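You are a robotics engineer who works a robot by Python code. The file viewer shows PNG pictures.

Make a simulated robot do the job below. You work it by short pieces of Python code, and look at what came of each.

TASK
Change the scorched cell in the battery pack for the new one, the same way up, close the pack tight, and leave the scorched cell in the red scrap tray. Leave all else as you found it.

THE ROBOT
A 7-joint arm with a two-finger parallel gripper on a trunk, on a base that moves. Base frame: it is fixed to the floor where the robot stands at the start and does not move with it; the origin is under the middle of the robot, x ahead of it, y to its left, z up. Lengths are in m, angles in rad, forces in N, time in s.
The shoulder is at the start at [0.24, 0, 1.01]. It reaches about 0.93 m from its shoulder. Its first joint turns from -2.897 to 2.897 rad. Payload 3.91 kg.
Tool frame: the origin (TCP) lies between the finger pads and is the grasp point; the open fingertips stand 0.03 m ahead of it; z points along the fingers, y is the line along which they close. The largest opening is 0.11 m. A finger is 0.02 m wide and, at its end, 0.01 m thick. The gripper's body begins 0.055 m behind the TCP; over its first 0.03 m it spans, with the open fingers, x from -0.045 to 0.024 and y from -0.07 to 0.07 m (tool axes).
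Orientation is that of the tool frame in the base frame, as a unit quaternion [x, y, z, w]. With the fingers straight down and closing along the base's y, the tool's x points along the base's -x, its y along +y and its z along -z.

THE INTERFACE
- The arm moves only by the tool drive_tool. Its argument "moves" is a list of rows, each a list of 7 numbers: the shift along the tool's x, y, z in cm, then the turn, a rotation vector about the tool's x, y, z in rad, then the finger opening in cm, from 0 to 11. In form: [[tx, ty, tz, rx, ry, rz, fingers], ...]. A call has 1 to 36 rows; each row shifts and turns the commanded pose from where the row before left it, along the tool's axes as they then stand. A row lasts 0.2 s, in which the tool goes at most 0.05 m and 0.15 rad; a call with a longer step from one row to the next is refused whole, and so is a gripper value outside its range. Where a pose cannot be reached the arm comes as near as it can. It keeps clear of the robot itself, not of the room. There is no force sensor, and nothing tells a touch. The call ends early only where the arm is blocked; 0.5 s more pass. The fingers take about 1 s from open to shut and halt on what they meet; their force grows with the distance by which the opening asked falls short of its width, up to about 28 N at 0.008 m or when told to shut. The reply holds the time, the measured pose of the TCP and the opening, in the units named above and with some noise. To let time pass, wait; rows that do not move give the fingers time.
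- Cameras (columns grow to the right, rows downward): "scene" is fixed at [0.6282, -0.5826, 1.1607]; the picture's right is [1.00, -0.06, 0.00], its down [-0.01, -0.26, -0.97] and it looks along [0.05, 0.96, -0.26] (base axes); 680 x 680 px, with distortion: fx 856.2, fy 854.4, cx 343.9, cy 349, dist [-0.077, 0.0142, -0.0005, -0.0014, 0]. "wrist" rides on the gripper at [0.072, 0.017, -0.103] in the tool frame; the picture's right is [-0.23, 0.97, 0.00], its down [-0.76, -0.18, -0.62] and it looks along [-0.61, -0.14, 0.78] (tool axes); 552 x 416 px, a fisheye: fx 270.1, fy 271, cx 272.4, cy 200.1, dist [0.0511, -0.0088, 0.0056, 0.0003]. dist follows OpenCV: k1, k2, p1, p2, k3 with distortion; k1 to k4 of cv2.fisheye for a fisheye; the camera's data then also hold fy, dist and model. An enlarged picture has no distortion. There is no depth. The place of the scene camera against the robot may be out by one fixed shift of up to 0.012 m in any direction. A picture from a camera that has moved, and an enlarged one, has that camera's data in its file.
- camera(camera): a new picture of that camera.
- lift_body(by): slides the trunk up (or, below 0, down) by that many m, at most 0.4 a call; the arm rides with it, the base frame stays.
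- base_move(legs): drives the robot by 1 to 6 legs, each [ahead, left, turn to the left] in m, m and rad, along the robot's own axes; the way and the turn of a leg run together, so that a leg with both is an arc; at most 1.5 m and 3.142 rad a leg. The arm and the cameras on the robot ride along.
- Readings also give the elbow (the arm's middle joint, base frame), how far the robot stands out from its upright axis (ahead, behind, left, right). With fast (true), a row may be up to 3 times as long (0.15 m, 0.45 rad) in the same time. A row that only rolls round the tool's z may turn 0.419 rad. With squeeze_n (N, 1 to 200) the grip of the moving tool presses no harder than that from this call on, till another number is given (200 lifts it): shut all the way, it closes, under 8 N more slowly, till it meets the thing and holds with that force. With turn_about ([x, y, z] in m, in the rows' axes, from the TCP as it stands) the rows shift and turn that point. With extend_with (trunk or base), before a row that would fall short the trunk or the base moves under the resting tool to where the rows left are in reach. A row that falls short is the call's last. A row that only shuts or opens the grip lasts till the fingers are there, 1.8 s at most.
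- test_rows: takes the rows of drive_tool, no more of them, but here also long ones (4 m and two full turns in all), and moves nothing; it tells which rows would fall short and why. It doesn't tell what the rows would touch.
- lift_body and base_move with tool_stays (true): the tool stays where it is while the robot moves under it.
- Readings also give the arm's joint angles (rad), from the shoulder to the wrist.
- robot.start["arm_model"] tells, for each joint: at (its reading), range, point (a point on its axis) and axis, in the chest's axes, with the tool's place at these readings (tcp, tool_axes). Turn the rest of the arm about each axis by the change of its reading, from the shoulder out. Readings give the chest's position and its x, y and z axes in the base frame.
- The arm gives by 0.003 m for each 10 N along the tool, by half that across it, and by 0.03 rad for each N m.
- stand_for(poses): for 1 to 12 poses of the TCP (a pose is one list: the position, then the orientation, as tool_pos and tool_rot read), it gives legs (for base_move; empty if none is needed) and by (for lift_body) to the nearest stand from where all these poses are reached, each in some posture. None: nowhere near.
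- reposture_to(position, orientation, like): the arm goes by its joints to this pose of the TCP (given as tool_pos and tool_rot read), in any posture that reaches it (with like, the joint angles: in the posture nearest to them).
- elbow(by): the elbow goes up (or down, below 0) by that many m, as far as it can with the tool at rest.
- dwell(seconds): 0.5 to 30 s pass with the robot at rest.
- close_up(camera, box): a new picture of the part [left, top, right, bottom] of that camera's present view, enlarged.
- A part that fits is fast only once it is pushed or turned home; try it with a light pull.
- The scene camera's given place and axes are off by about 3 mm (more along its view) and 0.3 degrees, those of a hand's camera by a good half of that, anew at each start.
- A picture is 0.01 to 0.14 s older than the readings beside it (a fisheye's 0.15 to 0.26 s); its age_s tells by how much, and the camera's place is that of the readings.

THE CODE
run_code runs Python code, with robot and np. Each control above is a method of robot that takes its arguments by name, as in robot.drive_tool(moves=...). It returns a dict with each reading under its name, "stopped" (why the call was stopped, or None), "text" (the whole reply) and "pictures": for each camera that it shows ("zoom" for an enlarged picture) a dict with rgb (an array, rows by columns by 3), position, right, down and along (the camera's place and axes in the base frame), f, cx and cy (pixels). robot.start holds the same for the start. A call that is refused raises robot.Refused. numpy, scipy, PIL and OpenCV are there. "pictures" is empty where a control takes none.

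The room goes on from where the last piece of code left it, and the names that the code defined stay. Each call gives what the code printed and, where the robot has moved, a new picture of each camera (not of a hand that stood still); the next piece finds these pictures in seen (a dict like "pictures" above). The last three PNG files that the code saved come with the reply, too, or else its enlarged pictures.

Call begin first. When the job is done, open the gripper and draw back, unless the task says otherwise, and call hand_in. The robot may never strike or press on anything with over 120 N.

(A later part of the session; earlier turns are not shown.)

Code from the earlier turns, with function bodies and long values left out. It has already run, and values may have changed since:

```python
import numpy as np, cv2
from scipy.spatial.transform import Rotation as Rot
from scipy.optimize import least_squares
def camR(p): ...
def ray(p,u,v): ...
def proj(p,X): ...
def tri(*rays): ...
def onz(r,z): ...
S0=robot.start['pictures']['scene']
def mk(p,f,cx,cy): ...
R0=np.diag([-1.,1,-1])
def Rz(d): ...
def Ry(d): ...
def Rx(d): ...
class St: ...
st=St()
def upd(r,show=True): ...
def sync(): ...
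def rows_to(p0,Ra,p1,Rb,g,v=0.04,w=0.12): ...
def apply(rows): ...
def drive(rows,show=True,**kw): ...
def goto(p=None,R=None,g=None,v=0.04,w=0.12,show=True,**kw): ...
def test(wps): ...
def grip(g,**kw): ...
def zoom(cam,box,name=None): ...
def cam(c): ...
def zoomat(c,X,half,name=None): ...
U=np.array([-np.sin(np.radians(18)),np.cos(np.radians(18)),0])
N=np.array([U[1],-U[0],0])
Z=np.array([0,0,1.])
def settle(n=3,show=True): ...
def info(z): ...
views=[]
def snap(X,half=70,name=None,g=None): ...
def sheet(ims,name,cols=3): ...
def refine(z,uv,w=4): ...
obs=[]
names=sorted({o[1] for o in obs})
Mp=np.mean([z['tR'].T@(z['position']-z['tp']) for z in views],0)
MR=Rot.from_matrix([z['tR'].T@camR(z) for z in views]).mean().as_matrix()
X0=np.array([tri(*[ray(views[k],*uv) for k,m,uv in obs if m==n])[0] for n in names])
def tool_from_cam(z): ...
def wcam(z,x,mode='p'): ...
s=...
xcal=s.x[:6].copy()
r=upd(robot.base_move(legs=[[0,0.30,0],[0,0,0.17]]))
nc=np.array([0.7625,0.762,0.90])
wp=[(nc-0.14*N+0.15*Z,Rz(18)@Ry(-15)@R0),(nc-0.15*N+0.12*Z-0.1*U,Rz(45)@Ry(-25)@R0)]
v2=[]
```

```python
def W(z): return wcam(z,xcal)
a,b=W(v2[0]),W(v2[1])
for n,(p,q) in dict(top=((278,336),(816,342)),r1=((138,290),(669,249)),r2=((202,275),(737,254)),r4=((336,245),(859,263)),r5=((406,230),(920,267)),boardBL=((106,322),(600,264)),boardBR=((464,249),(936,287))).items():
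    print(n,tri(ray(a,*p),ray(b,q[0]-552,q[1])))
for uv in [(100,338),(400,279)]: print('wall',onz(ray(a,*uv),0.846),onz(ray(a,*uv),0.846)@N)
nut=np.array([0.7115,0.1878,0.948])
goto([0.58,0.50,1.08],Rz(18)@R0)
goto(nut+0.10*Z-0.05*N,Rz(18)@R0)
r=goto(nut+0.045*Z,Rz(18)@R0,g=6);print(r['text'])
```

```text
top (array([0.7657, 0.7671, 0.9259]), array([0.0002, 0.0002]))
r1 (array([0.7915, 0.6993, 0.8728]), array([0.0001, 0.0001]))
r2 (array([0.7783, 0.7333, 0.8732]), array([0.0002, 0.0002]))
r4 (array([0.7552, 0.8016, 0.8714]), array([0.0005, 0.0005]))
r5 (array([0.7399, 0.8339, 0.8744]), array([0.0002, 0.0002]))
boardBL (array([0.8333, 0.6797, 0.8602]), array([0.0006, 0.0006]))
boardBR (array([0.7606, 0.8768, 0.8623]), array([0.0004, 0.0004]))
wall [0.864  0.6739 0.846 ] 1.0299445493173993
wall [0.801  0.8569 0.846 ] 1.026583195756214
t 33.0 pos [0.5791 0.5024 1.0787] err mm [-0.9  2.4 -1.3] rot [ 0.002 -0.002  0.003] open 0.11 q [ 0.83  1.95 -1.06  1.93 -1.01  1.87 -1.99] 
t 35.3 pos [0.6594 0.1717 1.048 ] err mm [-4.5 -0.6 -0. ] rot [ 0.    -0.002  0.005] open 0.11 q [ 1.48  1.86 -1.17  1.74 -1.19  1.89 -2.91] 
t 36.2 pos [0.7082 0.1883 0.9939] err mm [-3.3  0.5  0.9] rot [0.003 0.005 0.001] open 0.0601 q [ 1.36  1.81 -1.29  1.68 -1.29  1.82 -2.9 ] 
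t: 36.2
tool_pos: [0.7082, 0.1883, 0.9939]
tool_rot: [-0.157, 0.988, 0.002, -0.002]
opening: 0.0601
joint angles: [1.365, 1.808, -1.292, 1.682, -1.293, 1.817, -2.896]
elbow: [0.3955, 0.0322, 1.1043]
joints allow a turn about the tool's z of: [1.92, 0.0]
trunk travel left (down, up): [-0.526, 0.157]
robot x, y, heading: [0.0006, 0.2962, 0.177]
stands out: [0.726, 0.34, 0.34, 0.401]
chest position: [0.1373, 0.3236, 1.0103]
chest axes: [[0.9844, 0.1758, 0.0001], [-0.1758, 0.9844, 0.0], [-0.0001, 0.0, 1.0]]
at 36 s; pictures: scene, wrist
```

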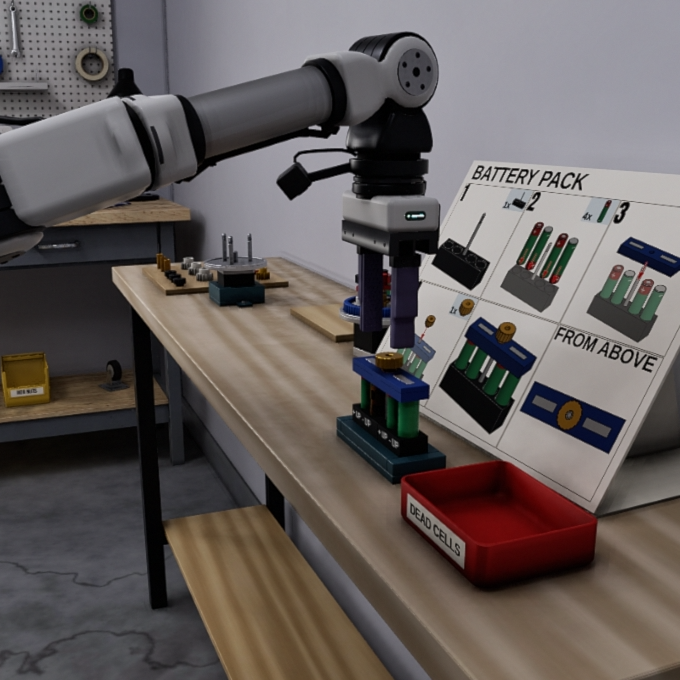

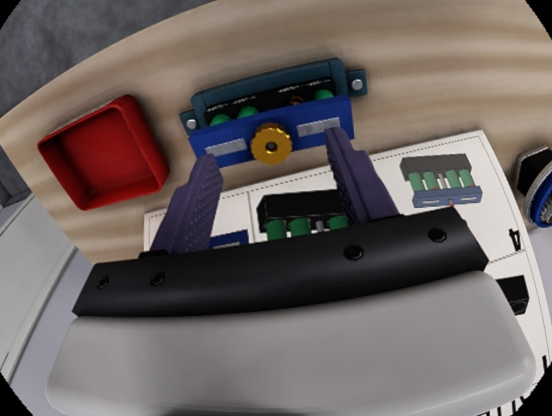

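```python
o,d=ray(S0,474,160);nn=np.array([-0.38,0.925,0]);BL=np.array([0.7641,0.3233,0.846])
X=o+d*((BL-o)@nn)/(d@nn);print('card top',X,(X-nut)@np.array([0.925,0.38,0]))
for a in (1.5,2.0,2.5,3.1,4.5,5.7):
    print(a,robot.test_rows(moves=[[0,0,0,0,0,a/4,6]]*4)['text'])
settle(2);print(st.last['text'])
```

```text
card top [0.82   0.3462 1.1224] 0.16054016556025005
1.5 every row is in reach
2.0 every row is in reach
2.5 every row is in reach
3.1 every row is in reach
4.5 every row is in reach
5.7 every row is in reach
avg [0.7081 0.1881 0.994 ] err [-3.4   0.3   1.05] sd [0.   0.   0.05] rot [0.0033 0.0046 0.001 ] open 0.0601
t: 37.2
tool_pos: [0.7081, 0.1881, 0.9941]
tool_rot: [-0.157, 0.988, 0.002, -0.002]
opening: 0.0601
joint angles: [1.365, 1.808, -1.292, 1.682, -1.293, 1.815, -2.894]
elbow: [0.3966, 0.0304, 1.1034]
trunk travel left (down, up): [-0.526, 0.157]
robot x, y, heading: [0.0006, 0.2962, 0.177]
stands out: [0.726, 0.34, 0.34, 0.401]
chest position: [0.1374, 0.3236, 1.0102]
chest axes: [[0.9844, 0.1758, 0.0], [-0.1758, 0.9844, 0.0], [0.0, 0.0, 1.0]]
at 37 s; pictures: scene, wrist
```

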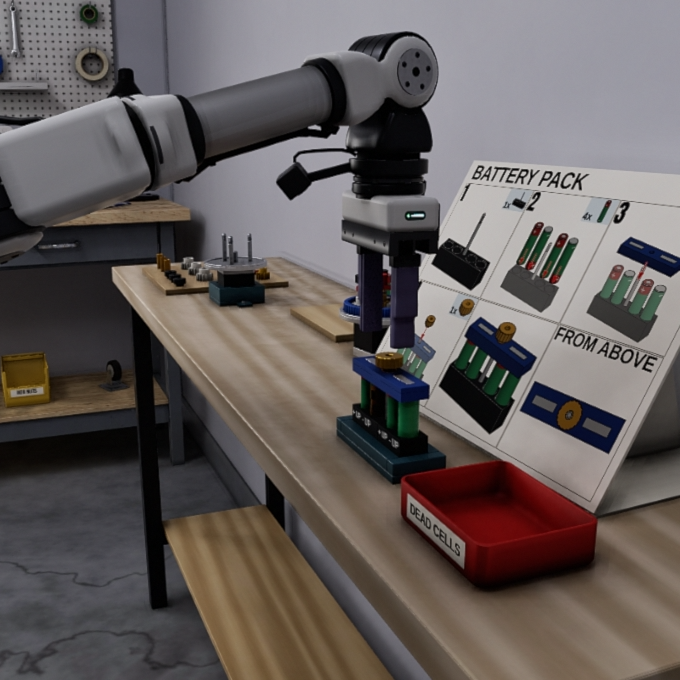

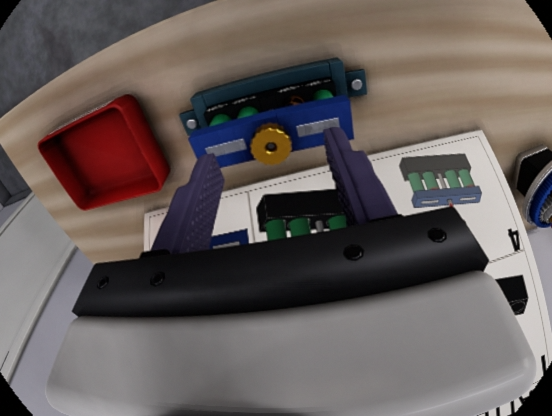

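```python
st.p=st.p+np.array([-0.0032,0.0005,0.0005])
goto(nut+0.040*Z,Rz(10)@R0,g=6)
def roll(deg,g=None,dz=0.,step=0.3,show=True,**kw):
    # deg>0: anticlockwise from above (tool z down); dz up in m
    g=st.g if g is None else g
    n=int(np.ceil(abs(np.radians(deg))/step))
    if abs(dz)>0: n=int(np.ceil(abs(np.radians(deg))/min(step,0.149)))
    return drive([[0,0,-dz*100/n,0,0,-np.radians(deg)/n,float(g)]]*n,show,**kw)
v3=[]
for i in range(4):
    if i: roll(-90)
    z=snap(nut,46); v3.append(z)
sheet(v3,'a.png',2)
```

```text
t 38.1 pos [0.7127 0.1867 0.9862] err mm [ 1.2 -1.1 -1.8] rot [ 0.002  0.004 -0.002] open 0.0601 q [ 1.36  1.81 -1.31  1.68 -1.3   1.8  -2.76] 
t 40.6 pos [0.7127 0.188  0.9869] err mm [ 1.2  0.2 -1.1] rot [-0.006  0.002 -0.   ] open 0.0601 q [ 1.39  1.96 -1.44  1.68 -1.18  1.65 -1.23] 
t 43.3 pos [0.7139 0.1877 0.9878] err mm [ 2.4 -0.1 -0.2] rot [ 0.    -0.002 -0.004] open 0.0601 q [ 1.4   1.99 -1.46  1.68 -1.15  1.62  0.32] 
t 45.8 pos [0.7125 0.188  0.9864] err mm [ 1.   0.2 -1.6] rot [ 0.     0.    -0.003] open 0.0601 q [ 1.39  1.96 -1.45  1.68 -1.17  1.64  1.91]
at 47 s; pictures: scene, wrist, a.png
```

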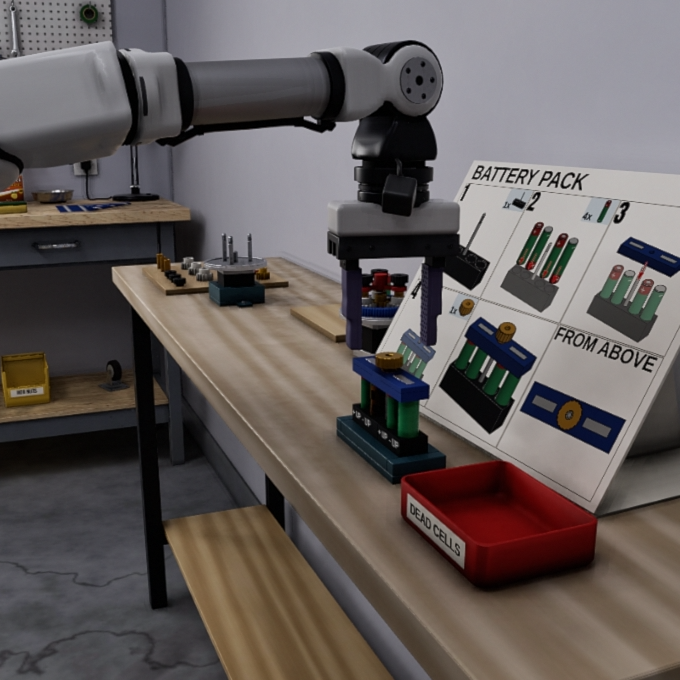

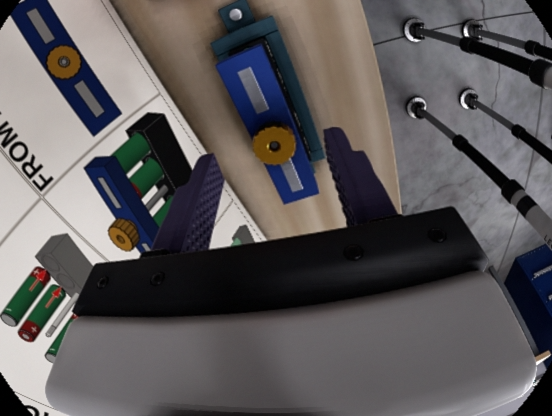

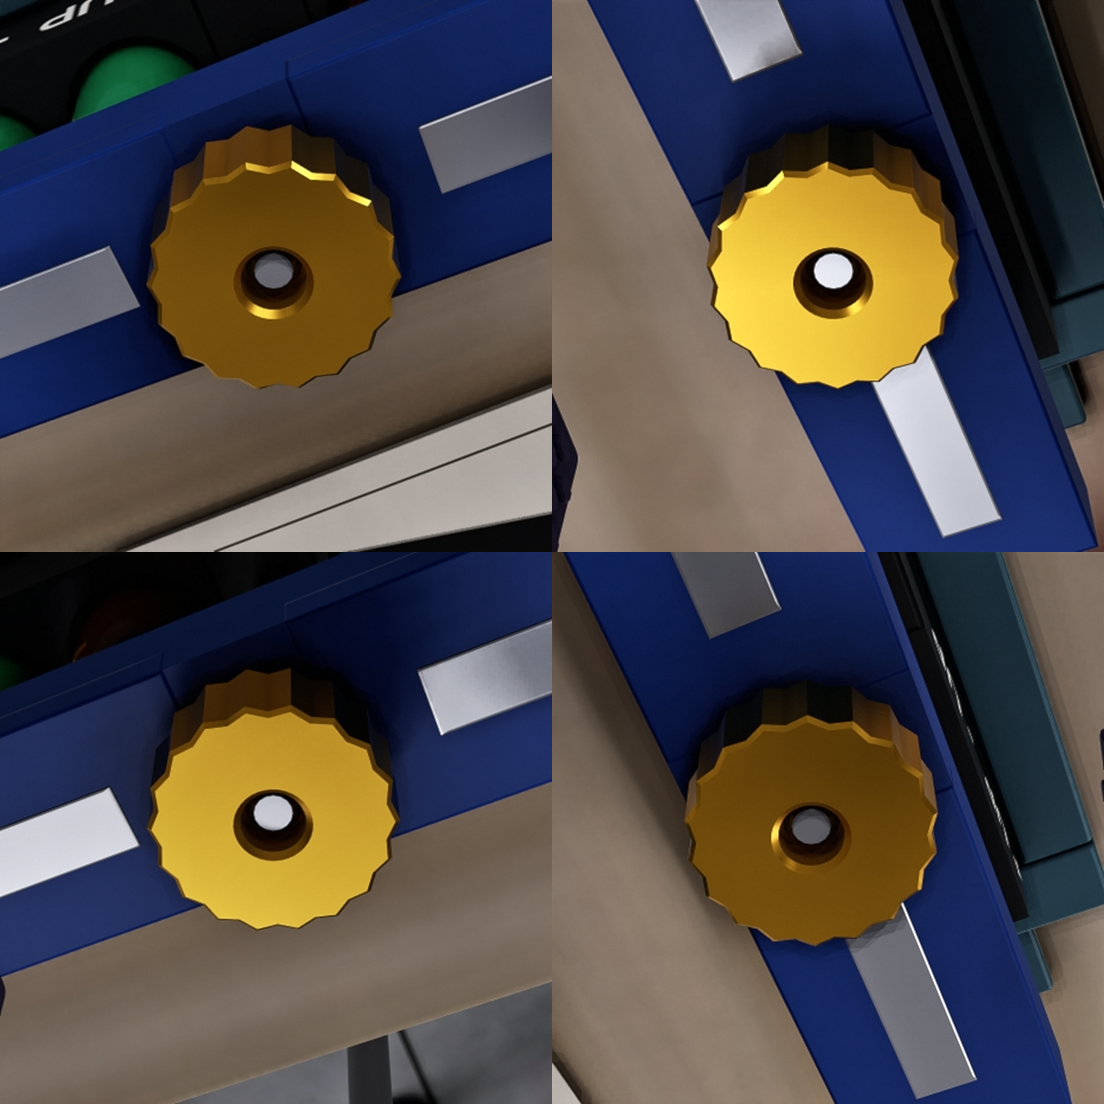

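```python
def tcam(z,x=None):
    x=xcal if x is None else x
    Rc=Rot.from_rotvec(x[3:6]).as_matrix()@MR
    o=dict(z);o.update(position=Mp+x[:3],right=Rc[:,0],down=Rc[:,1],along=Rc[:,2]);return o
px=[(274,283),(833-552,283),(273,825-552),(811-552,837-552)]
A=[];b=[]
for z,uv in zip(v3,px):
    t=onz(ray(tcam(z),*uv),0.0395);t0=onz(ray(tcam(z,np.zeros(6)),*uv),0.0395)
    print(t*1000,t0*1000,'world',onz(ray(W(z),*uv),0.948))
    A.append(np.c_[np.eye(2),z['cR'].T[:2,:2]]);b.append(t[:2])
sol=np.linalg.lstsq(np.vstack(A),np.concatenate(b),rcond=None)[0];print(sol*1000,(np.vstack(A)@sol-np.concatenate(b))*1000)
z=v3[1];print('dia',np.linalg.norm(onz(ray(tcam(z),707-552,270),0.0405)-onz(ray(tcam(z),959-552,265),0.0405)),'hole',np.linalg.norm(onz(ray(tcam(z),793-552,283),0.0395)-onz(ray(tcam(z),873-552,283),0.0395)))
s2=zoom('scene',[335,300,448,413],'a.png');print(info(s2))
```

```text
[-1.6436  0.0967 39.5   ] [-0.5316  0.3568 39.5   ] world [0.7123 0.1876 0.948 ]
[-2.3517 -2.183  39.5   ] [-1.2081 -1.888  39.5   ] world [0.7118 0.1869 0.948 ]
[-3.7316 -1.2725 39.5   ] [-2.5712 -1.0087 39.5   ] world [0.7117 0.1881 0.948 ]
[-0.937  1.441 39.5  ] [ 0.1513  1.6834 39.5   ] world [0.7131 0.1886 0.948 ]
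[-2.166  -0.4795 -1.4043 -0.2592] [ 0.9056 -0.5875  0.1744  0.2756  0.1376  0.8044 -1.2176 -0.4925]
dia 0.026258569407141427 hole 0.008332959052339488
{'f': 5130.6, 'cx': 53.8, 'cy': 294.7}
at 47 s; pictures: a.png
```

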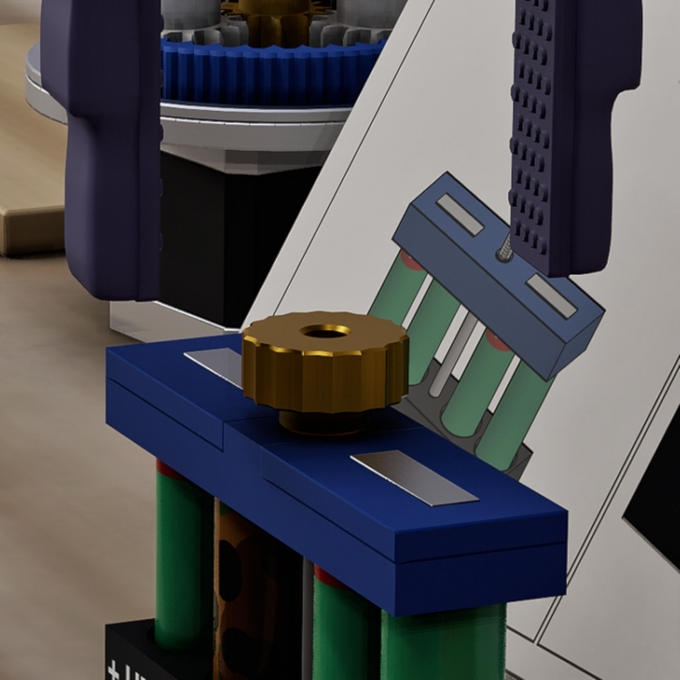

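```python
st.p=st.p+np.array([0.00145,-0.0002,-0.0012])
nut=np.array([0.7116,0.1874,0.948])
goto(nut+0.039*Z,Rz(-260)@R0,g=4)
goto(nut+0.0198*Z,v=0.01)
z=snap(nut,46,'a.png');s2=zoom('scene',[335,320,448,433],'b.png')
```

```text
t 47.5 pos [0.7129 0.1882 0.9877] err mm [1.3 0.8 0.7] rot [0.    0.    0.002] open 0.0399 q [ 1.39  1.96 -1.45  1.68 -1.17  1.64  1.9 ] 
t 48.3 pos [0.7117 0.1878 0.967 ] err mm [ 0.1  0.4 -0.8] rot [-0.002  0.001 -0.   ] open 0.0399 q [ 1.4   1.94 -1.47  1.71 -1.19  1.61  1.91]
at 49 s; pictures: scene, wrist, a.png, b.png
```

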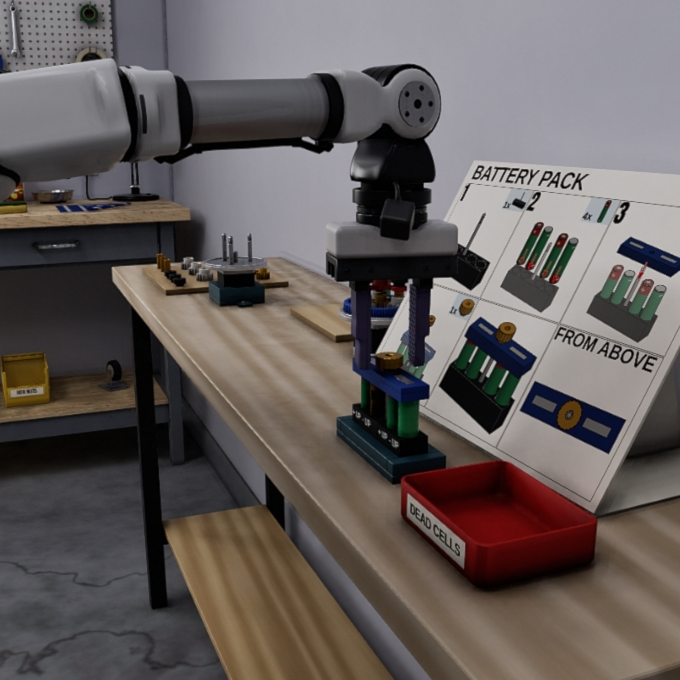

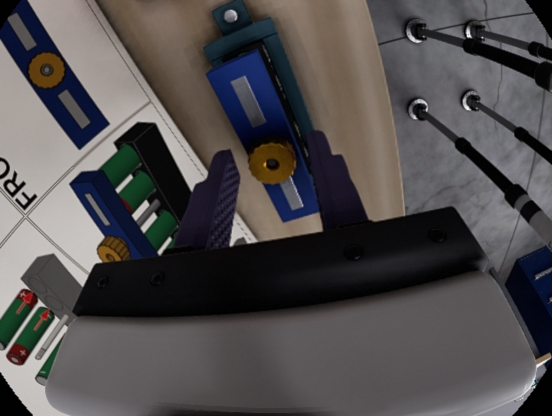

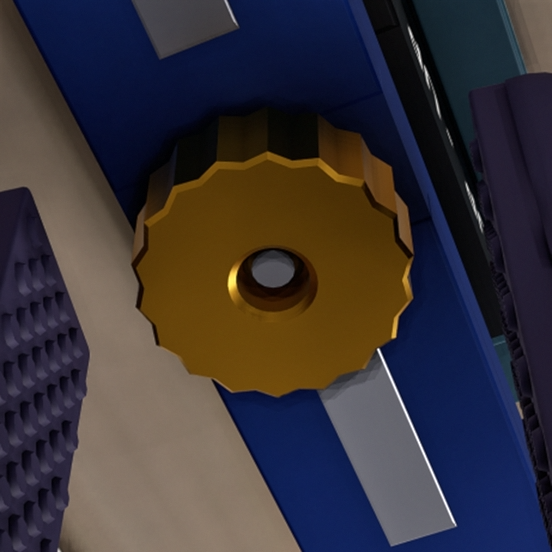

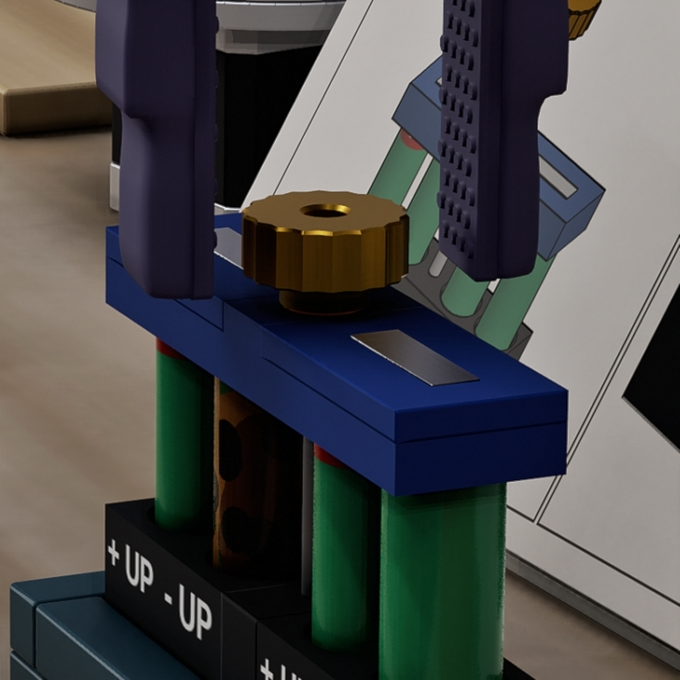

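```python
BOX=[335,320,448,433]
ref_s=s2; ref_w=z
grip(0)
za=snap(nut,46);sa_=zoom('scene',BOX)
roll(90,step=0.15)
zb=snap(nut,46);sb_=zoom('scene',BOX)
sheet([za,zb,sa_,sb_],'a.png',2)
```

```text
t 50.1 pos [0.7117 0.1879 0.9674] err mm [ 0.1  0.5 -0.4] rot [0.    0.    0.002] open 0.0246 q [ 1.4   1.94 -1.47  1.71 -1.19  1.61  1.91] 
t 53.7 pos [0.7108 0.1892 0.9682] err mm [-0.8  1.8  0.4] rot [-0.002  0.004 -0.002] open 0.0246 q [ 1.37  1.8  -1.35  1.71 -1.31  1.75  0.39]
at 55 s; pictures: scene, wrist, a.png
```

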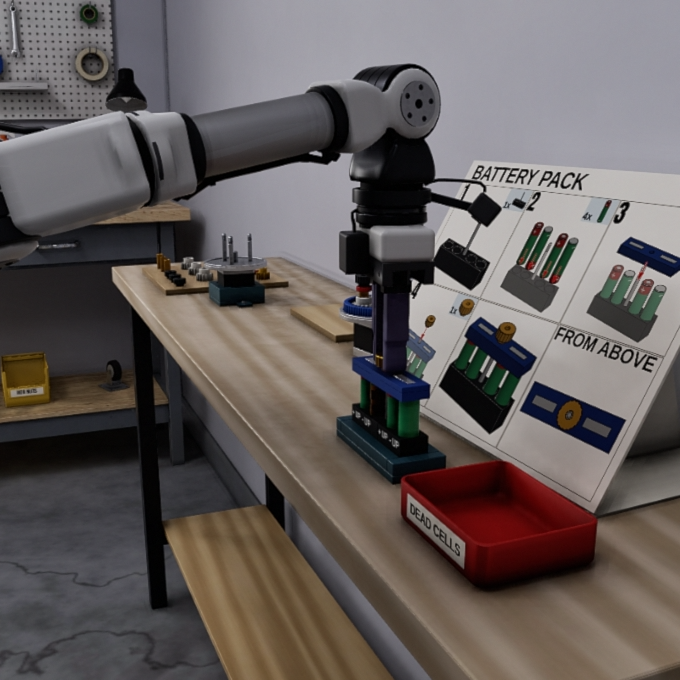

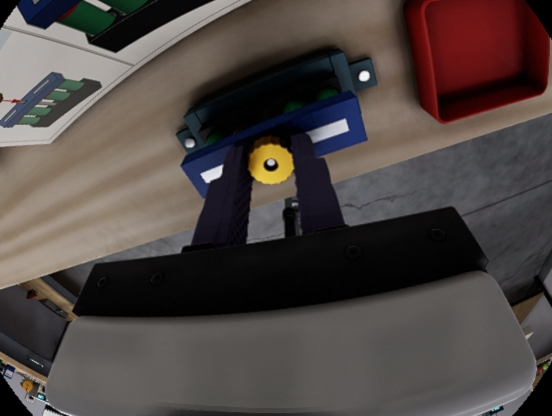

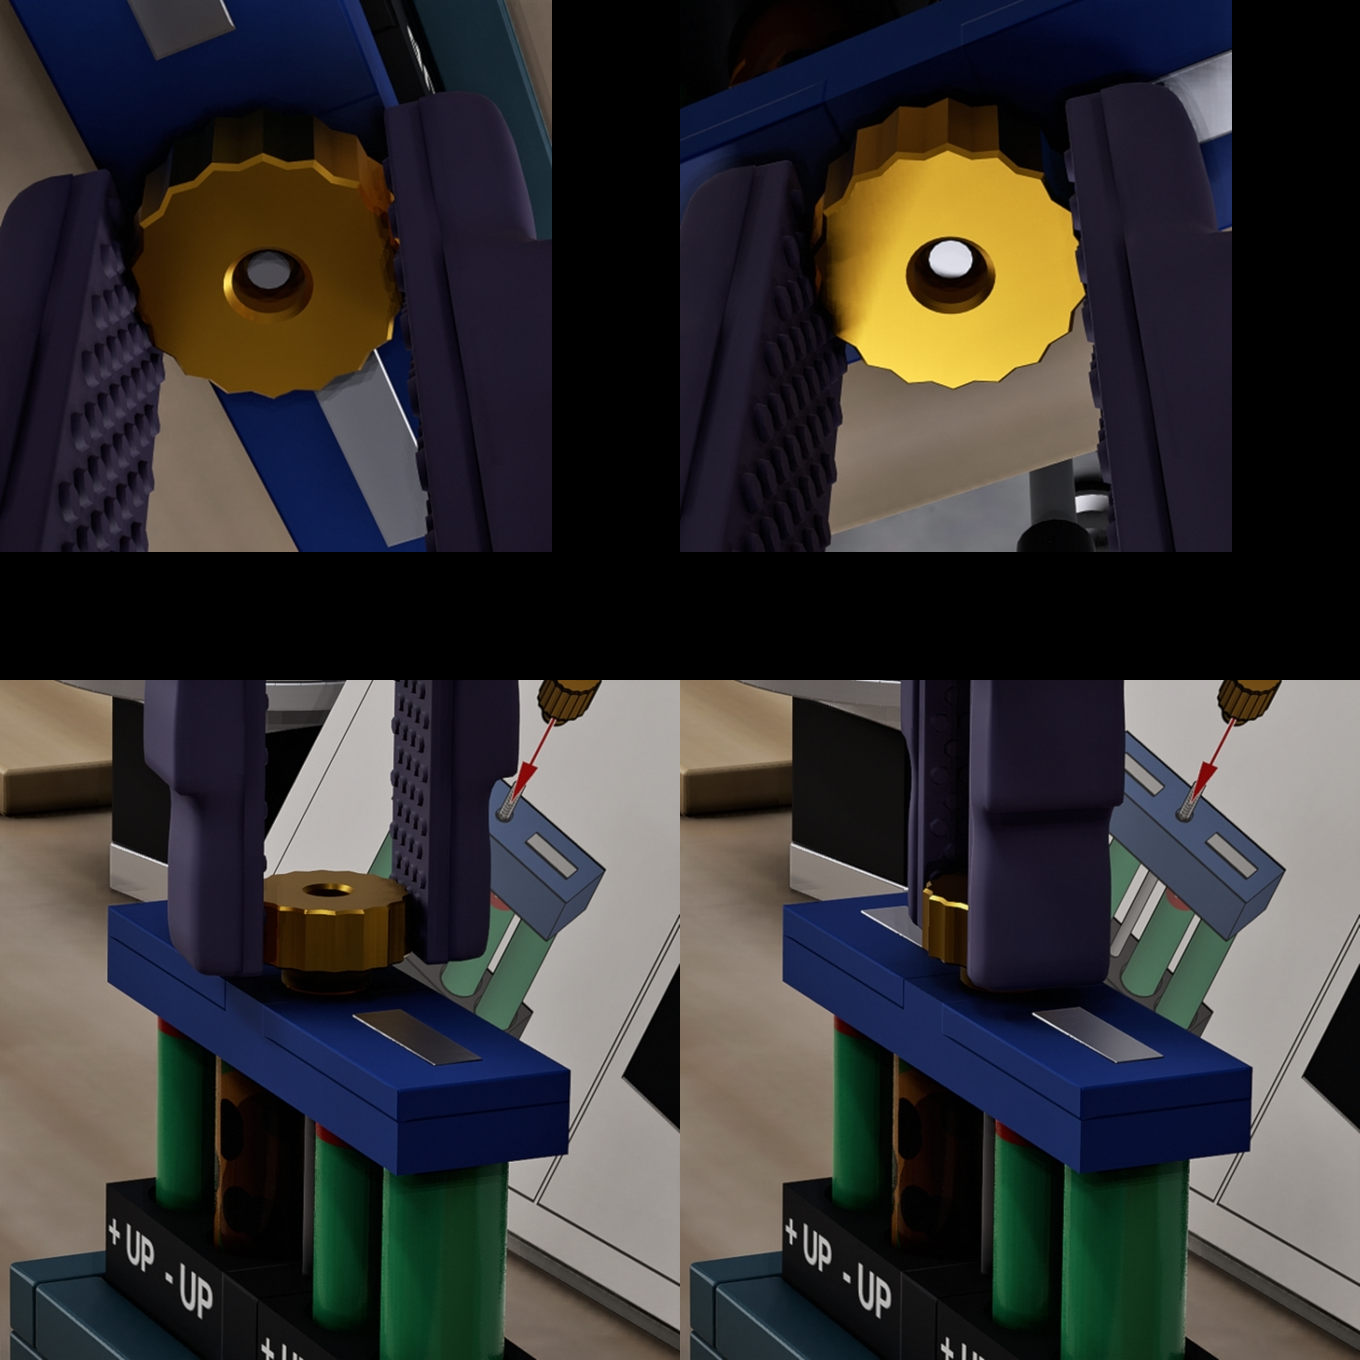

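```python
roll(180,dz=0.0005,step=0.15)
grip(4); turned=270
roll(-270,step=0.4)
zb=snap(nut,46);sb_=zoom('scene',BOX)
sheet([ref_w,zb,ref_s,sb_],'a.png',2)
```

```text
t 59.5 pos [0.7106 0.1891 0.9686] err mm [-1.   1.7  0.3] rot [-0.004 -0.002 -0.002] open 0.0242 q [ 1.36  1.75 -1.31  1.71 -1.35  1.79 -2.74] 
t 60.3 pos [0.7121 0.1883 0.9682] err mm [ 0.5  0.9 -0.1] rot [-0.002 -0.004  0.002] open 0.0406 q [ 1.36  1.75 -1.32  1.71 -1.36  1.79 -2.74] 
t 63.2 pos [0.7114 0.1885 0.9678] err mm [-0.2  1.1 -0.5] rot [-0.    -0.    -0.003] open 0.0406 q [ 1.4   1.92 -1.45  1.71 -1.21  1.63  1.93]
at 64 s; pictures: scene, wrist, a.png
```

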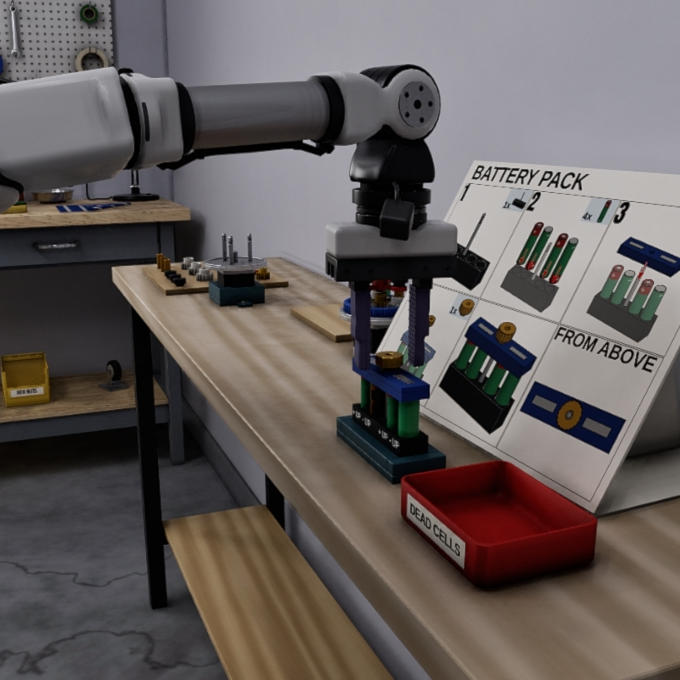

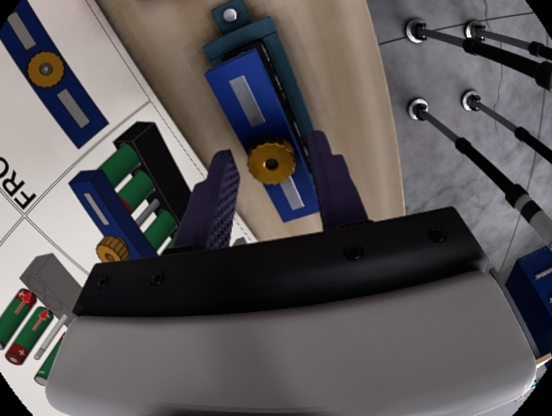

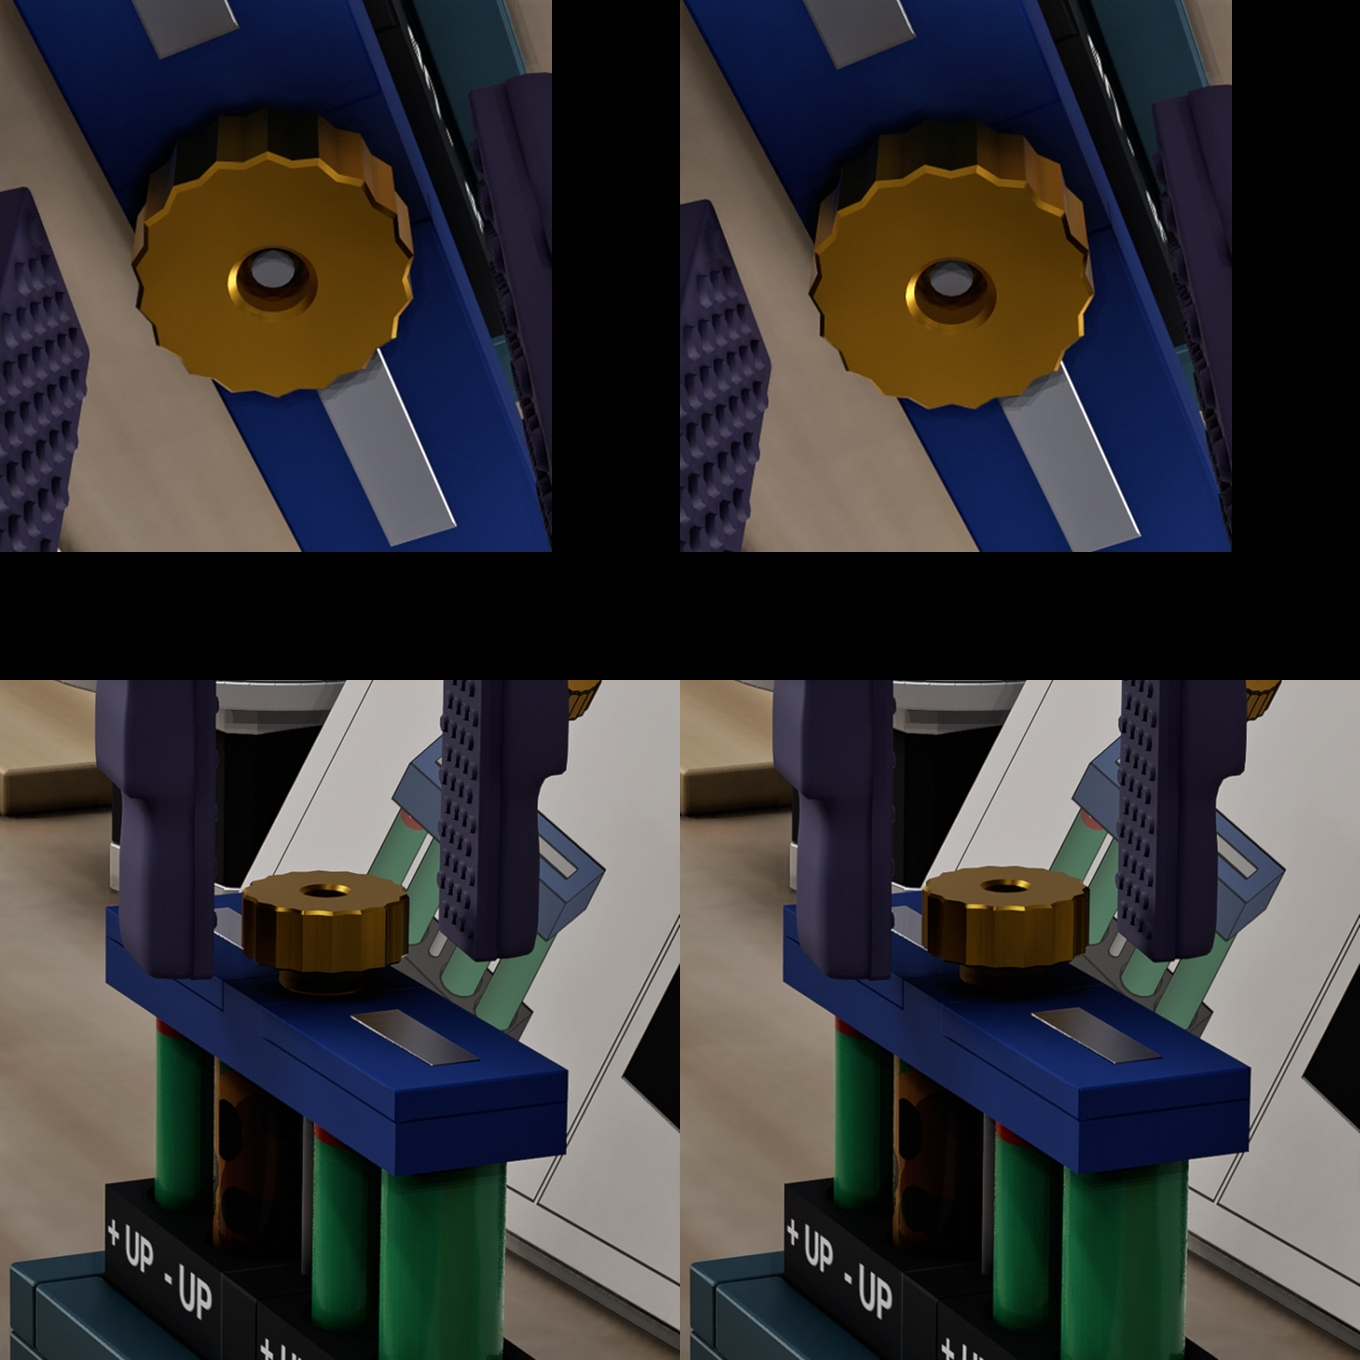

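```python
def nuttop(s):
    im=s['rgb'].astype(float)[:300,300:350]
    m=((im[...,0]>1.25*im[...,2]+12)&(im[...,0]>45)).mean(1)
    idx=[i for i in range(60,295) if m[i:i+5].min()>0.6]
    return idx[0] if idx else -1
print(nuttop(ref_s),nuttop(sb_))
ims=[]
def stroke_out():
    global turned
    goto(nut+(0.0198+turned/360*0.001)*Z,show=False)
    grip(0,show=False)
    roll(270,dz=0.00075,step=0.15); turned+=270
    grip(4,show=False); roll(-270,step=0.4,show=False)
    s=zoom('scene',BOX);print('turned',turned,'rise mm',(nuttop(ref_s)-nuttop(s))*0.81/5.13/0.966);return s
for i in range(3): ims.append(stroke_out())
ims.append(snap(nut,46))
sheet(ims,'a.png',2)
```

```text
192 187
t 72.2 pos [0.7117 0.1886 0.9703] err mm [0.1 1.2 1. ] rot [ 0.    -0.004 -0.   ] open 0.0248 q [ 1.37  1.79 -1.34  1.71 -1.32  1.77 -2.75] 
turned 540 rise mm 1.634521085322001
t 83.5 pos [0.7124 0.1889 0.9682] err mm [ 0.8  1.5 -1.9] rot [-0.004 -0.002  0.002] open 0.0241 q [ 1.36  1.75 -1.31  1.71 -1.35  1.8  -2.74] 
turned 810 rise mm 2.451781627983001
t 95.3 pos [0.7112 0.1876 0.969 ] err mm [-0.4  0.2 -1.8] rot [0.    0.    0.008] open 0.025 q [ 1.37  1.78 -1.34  1.71 -1.32  1.77 -2.76] 
turned 1080 rise mm 3.1055900621118013
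at 100 s; pictures: scene, wrist, a.png
```

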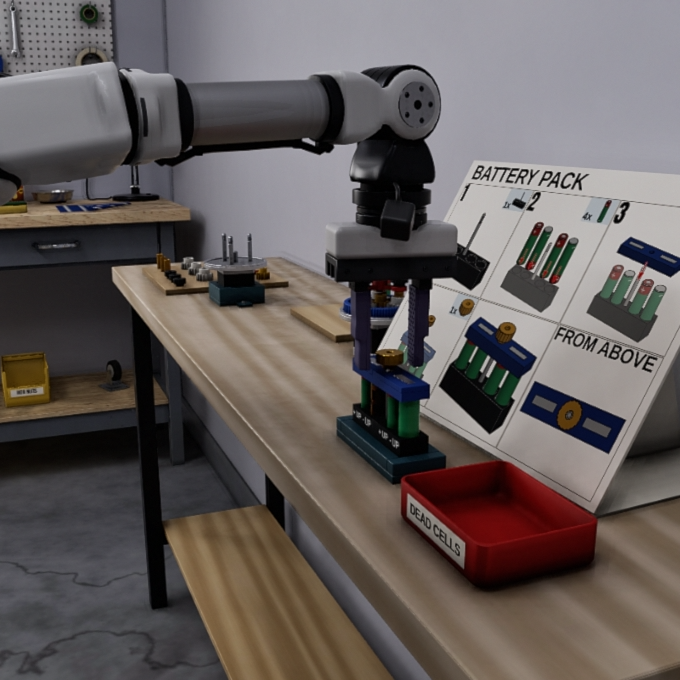

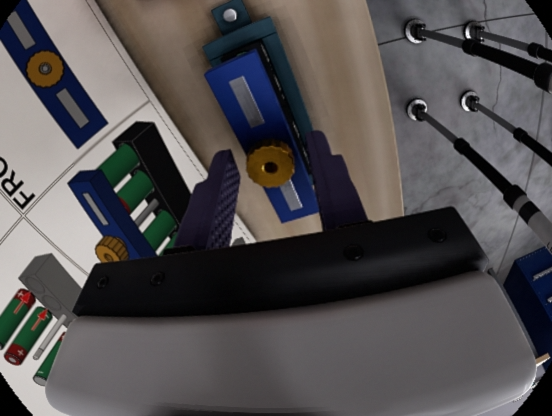

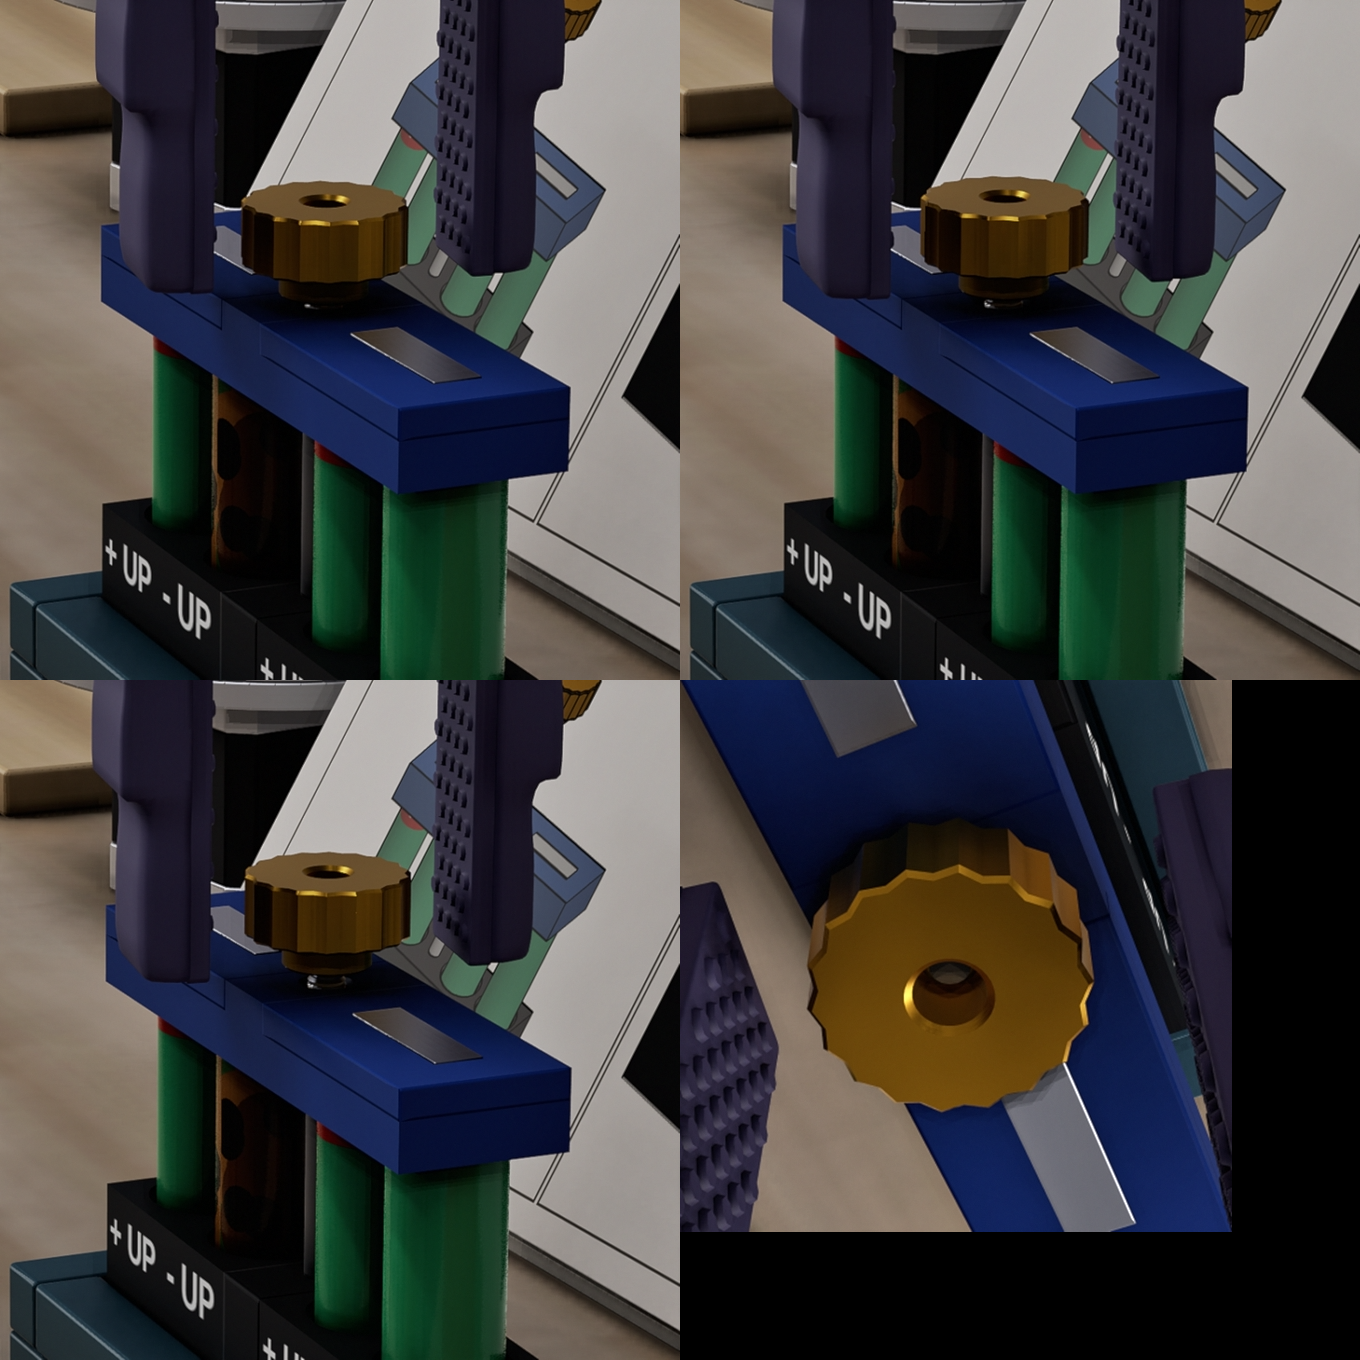

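```python
settle(2);print(st.last['chest position'])
def tipv(s):
    im=s['rgb'].astype(float)[:330,160:200].mean(1)
    m=(im[:,2]-im[:,0]>28)
    idx=[i for i in range(150,325) if m[i:i+4].all()]
    return idx[0] if idx else -1
print(tipv(ref_s),[tipv(i) for i in ims[:3]])
for dz in (0.001,0.001,0.001,0.002,-0.001,-0.001,-0.001):
    goto(st.p+dz*Z);s=zoom('scene',BOX);print(tipv(s))
```

```text
avg [0.7116 0.1879 0.9678] err [ 0.    0.45 -3.  ] sd [0.   0.05 0.  ] rot [0.     0.     0.0081] open 0.0399
[0.137, 0.3245, 1.0119]
299 [293, 299, 303]
t 101.1 pos [0.7111 0.1878 0.9687] err mm [-0.5  0.4 -3.1] rot [0.    0.    0.008] open 0.0399 q [ 1.4   1.93 -1.46  1.71 -1.2   1.62  1.91] 
296
t 101.5 pos [0.7107 0.1887 0.9705] err mm [-0.9  1.3 -2.3] rot [0.    0.    0.008] open 0.0399 q [ 1.4   1.94 -1.46  1.71 -1.19  1.62  1.91] 
287
t 102.0 pos [0.7118 0.1895 0.972 ] err mm [ 0.2  2.1 -1.8] rot [0.    0.    0.008] open 0.0399 q [ 1.4   1.94 -1.46  1.71 -1.19  1.62  1.91] 
280
t 102.5 pos [0.7113 0.1872 0.9729] err mm [-0.3 -0.2 -2.9] rot [0.    0.    0.008] open 0.0399 q [ 1.4   1.94 -1.46  1.7  -1.19  1.63  1.91] 
268
t 102.9 pos [0.7102 0.1882 0.9718] err mm [-1.4  0.8 -3. ] rot [0.    0.    0.008] open 0.0399 q [ 1.4   1.94 -1.46  1.7  -1.19  1.63  1.91] 
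274
t 103.3 pos [0.7119 0.1883 0.9717] err mm [ 0.3  0.9 -2.1] rot [-0.     0.003  0.008] open 0.0399 q [ 1.4   1.94 -1.46  1.7  -1.19  1.62  1.91] 
281
t 103.8 pos [0.7113 0.188  0.9689] err mm [-0.3  0.6 -3.9] rot [-0.     0.003  0.008] open 0.0399 q [ 1.4   1.94 -1.46  1.71 -1.19  1.62  1.91] 
288
at 104 s; pictures: scene, wrist, 170_zoom.png, 172_zoom.png, 174_zoom.png
```

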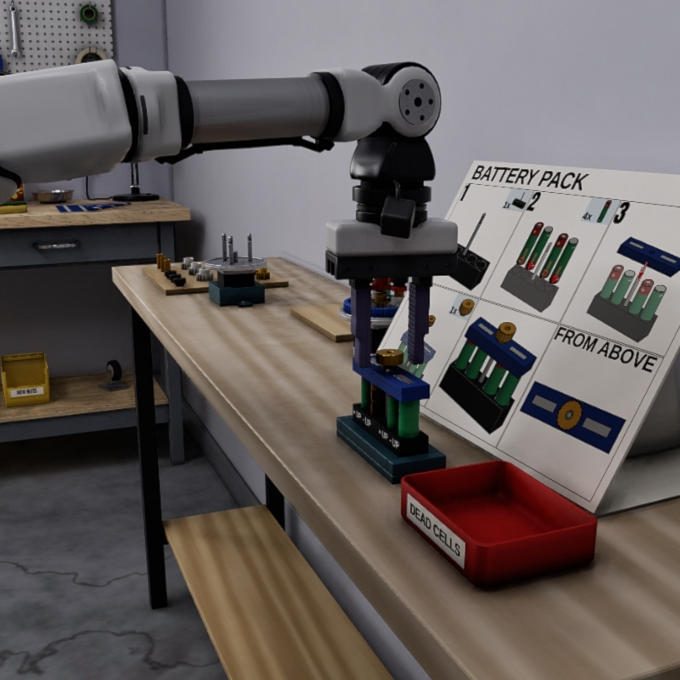

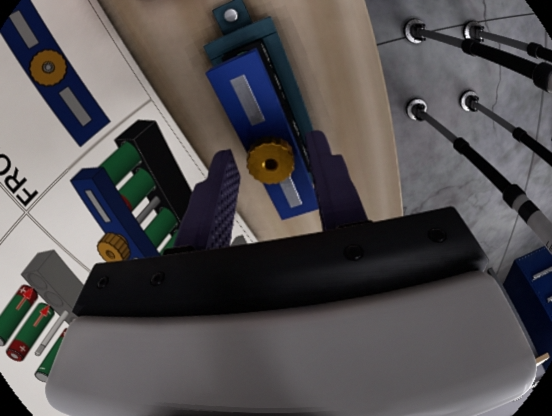

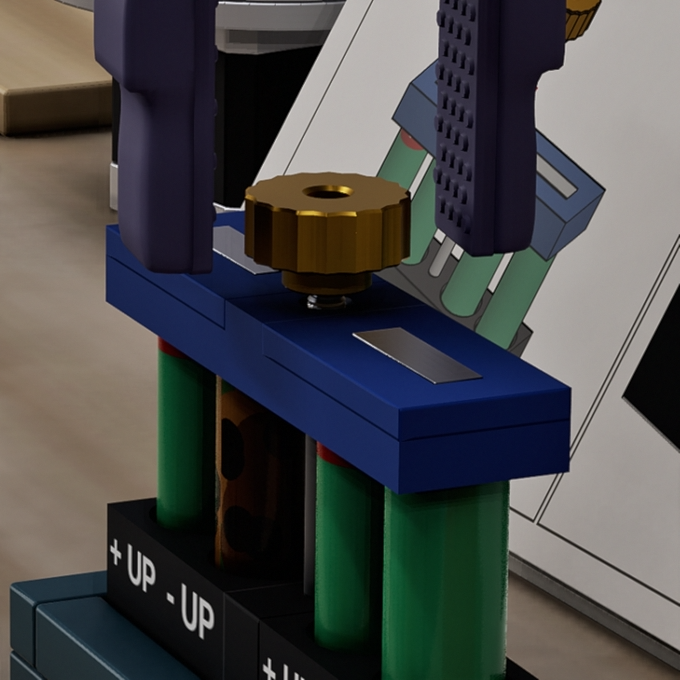

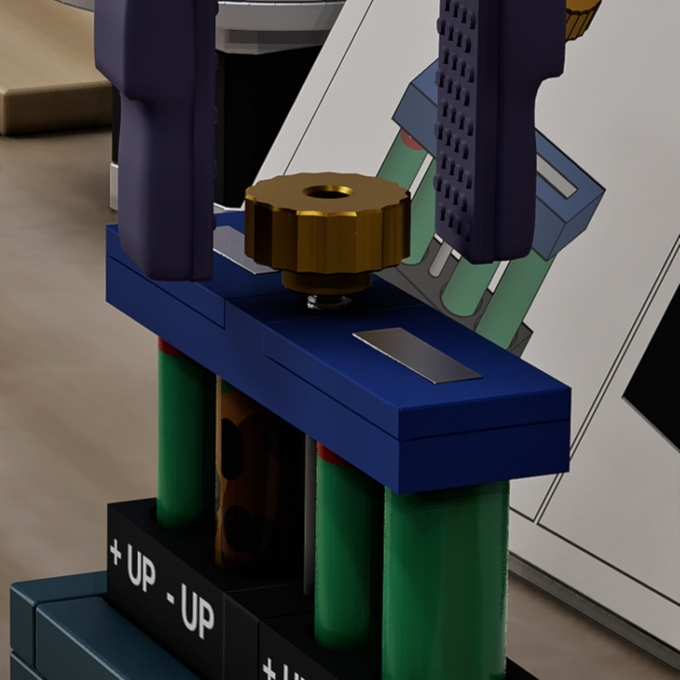

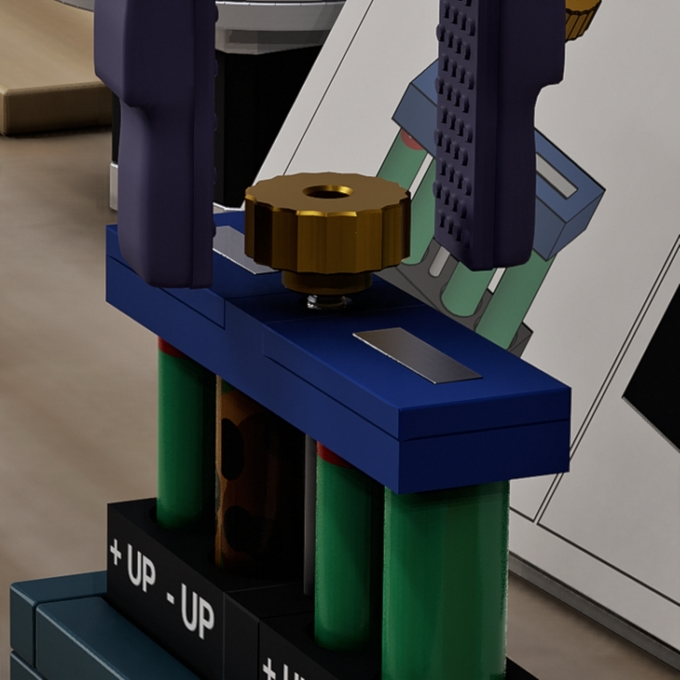

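```python
PX=0.81/5130/0.966
def blend(k=0.4):
    st.p=st.p+k*(st.mp-st.p); st.R=Rot.from_rotvec(k*Rot.from_matrix(st.mR@st.R.T).as_rotvec()).as_matrix()@st.R
def shiftv(a,b,box):
    x0,y0,x1,y1=box
    A=cv2.cvtColor(a['rgb'],cv2.COLOR_RGB2GRAY).astype(np.float32);B=cv2.cvtColor(b['rgb'],cv2.COLOR_RGB2GRAY).astype(np.float32)
    m=25;res=cv2.matchTemplate(B[y0-m:y1+m,x0-m:x1+m],A[y0:y1,x0:x1],cv2.TM_CCOEFF_NORMED)
    _,mx,_,l=cv2.minMaxLoc(res);return l[0]-m,l[1]-m,round(mx,2)
HB=(100,525,225,645)
def stroke_out():
    global turned
    s=zoom('scene',BOX);st.p[2]=0.9678+(299-tipv(s))*PX
    rise=(nuttop(ref_s)-nuttop(s))*PX
    goto(nut+(0.0198+rise)*Z,Rz(-260)@R0,show=False)
    grip(0,show=False)
    roll(270,dz=0.00075,step=0.15); turned+=270
    s0=zoom('scene',BOX)
    goto(st.p+0.002*Z,show=False);s=zoom('scene',BOX)
    print('turned',turned,'rise before',round(rise*1000,2),'holder shift on pull',shiftv(s0,s,HB),'vs ref',shiftv(ref_s,s,HB))
    return s0,s
def stroke_back():
    goto(st.p-0.002*Z,show=False)
    grip(4,show=False);blend(0.3); roll(-270,step=0.4,show=False);blend(0.3)
st.p[2]-=0.0035;blend(0.3)
s0,s=stroke_out();sheet([s0,s],'a.png',2)
```

```text
t 112.1 pos [0.7119 0.1859 0.9714] err mm [ 0.3 -1.5 -0.3] rot [-0.002  0.002  0.006] open 0.0242 q [ 1.37  1.8  -1.35  1.7  -1.31  1.76 -2.76] 
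turned 1350 rise before 3.11 holder shift on pull (0, -3, 0.99) vs ref (1, -3, 0.96)
at 113 s; pictures: scene, wrist, a.png
```

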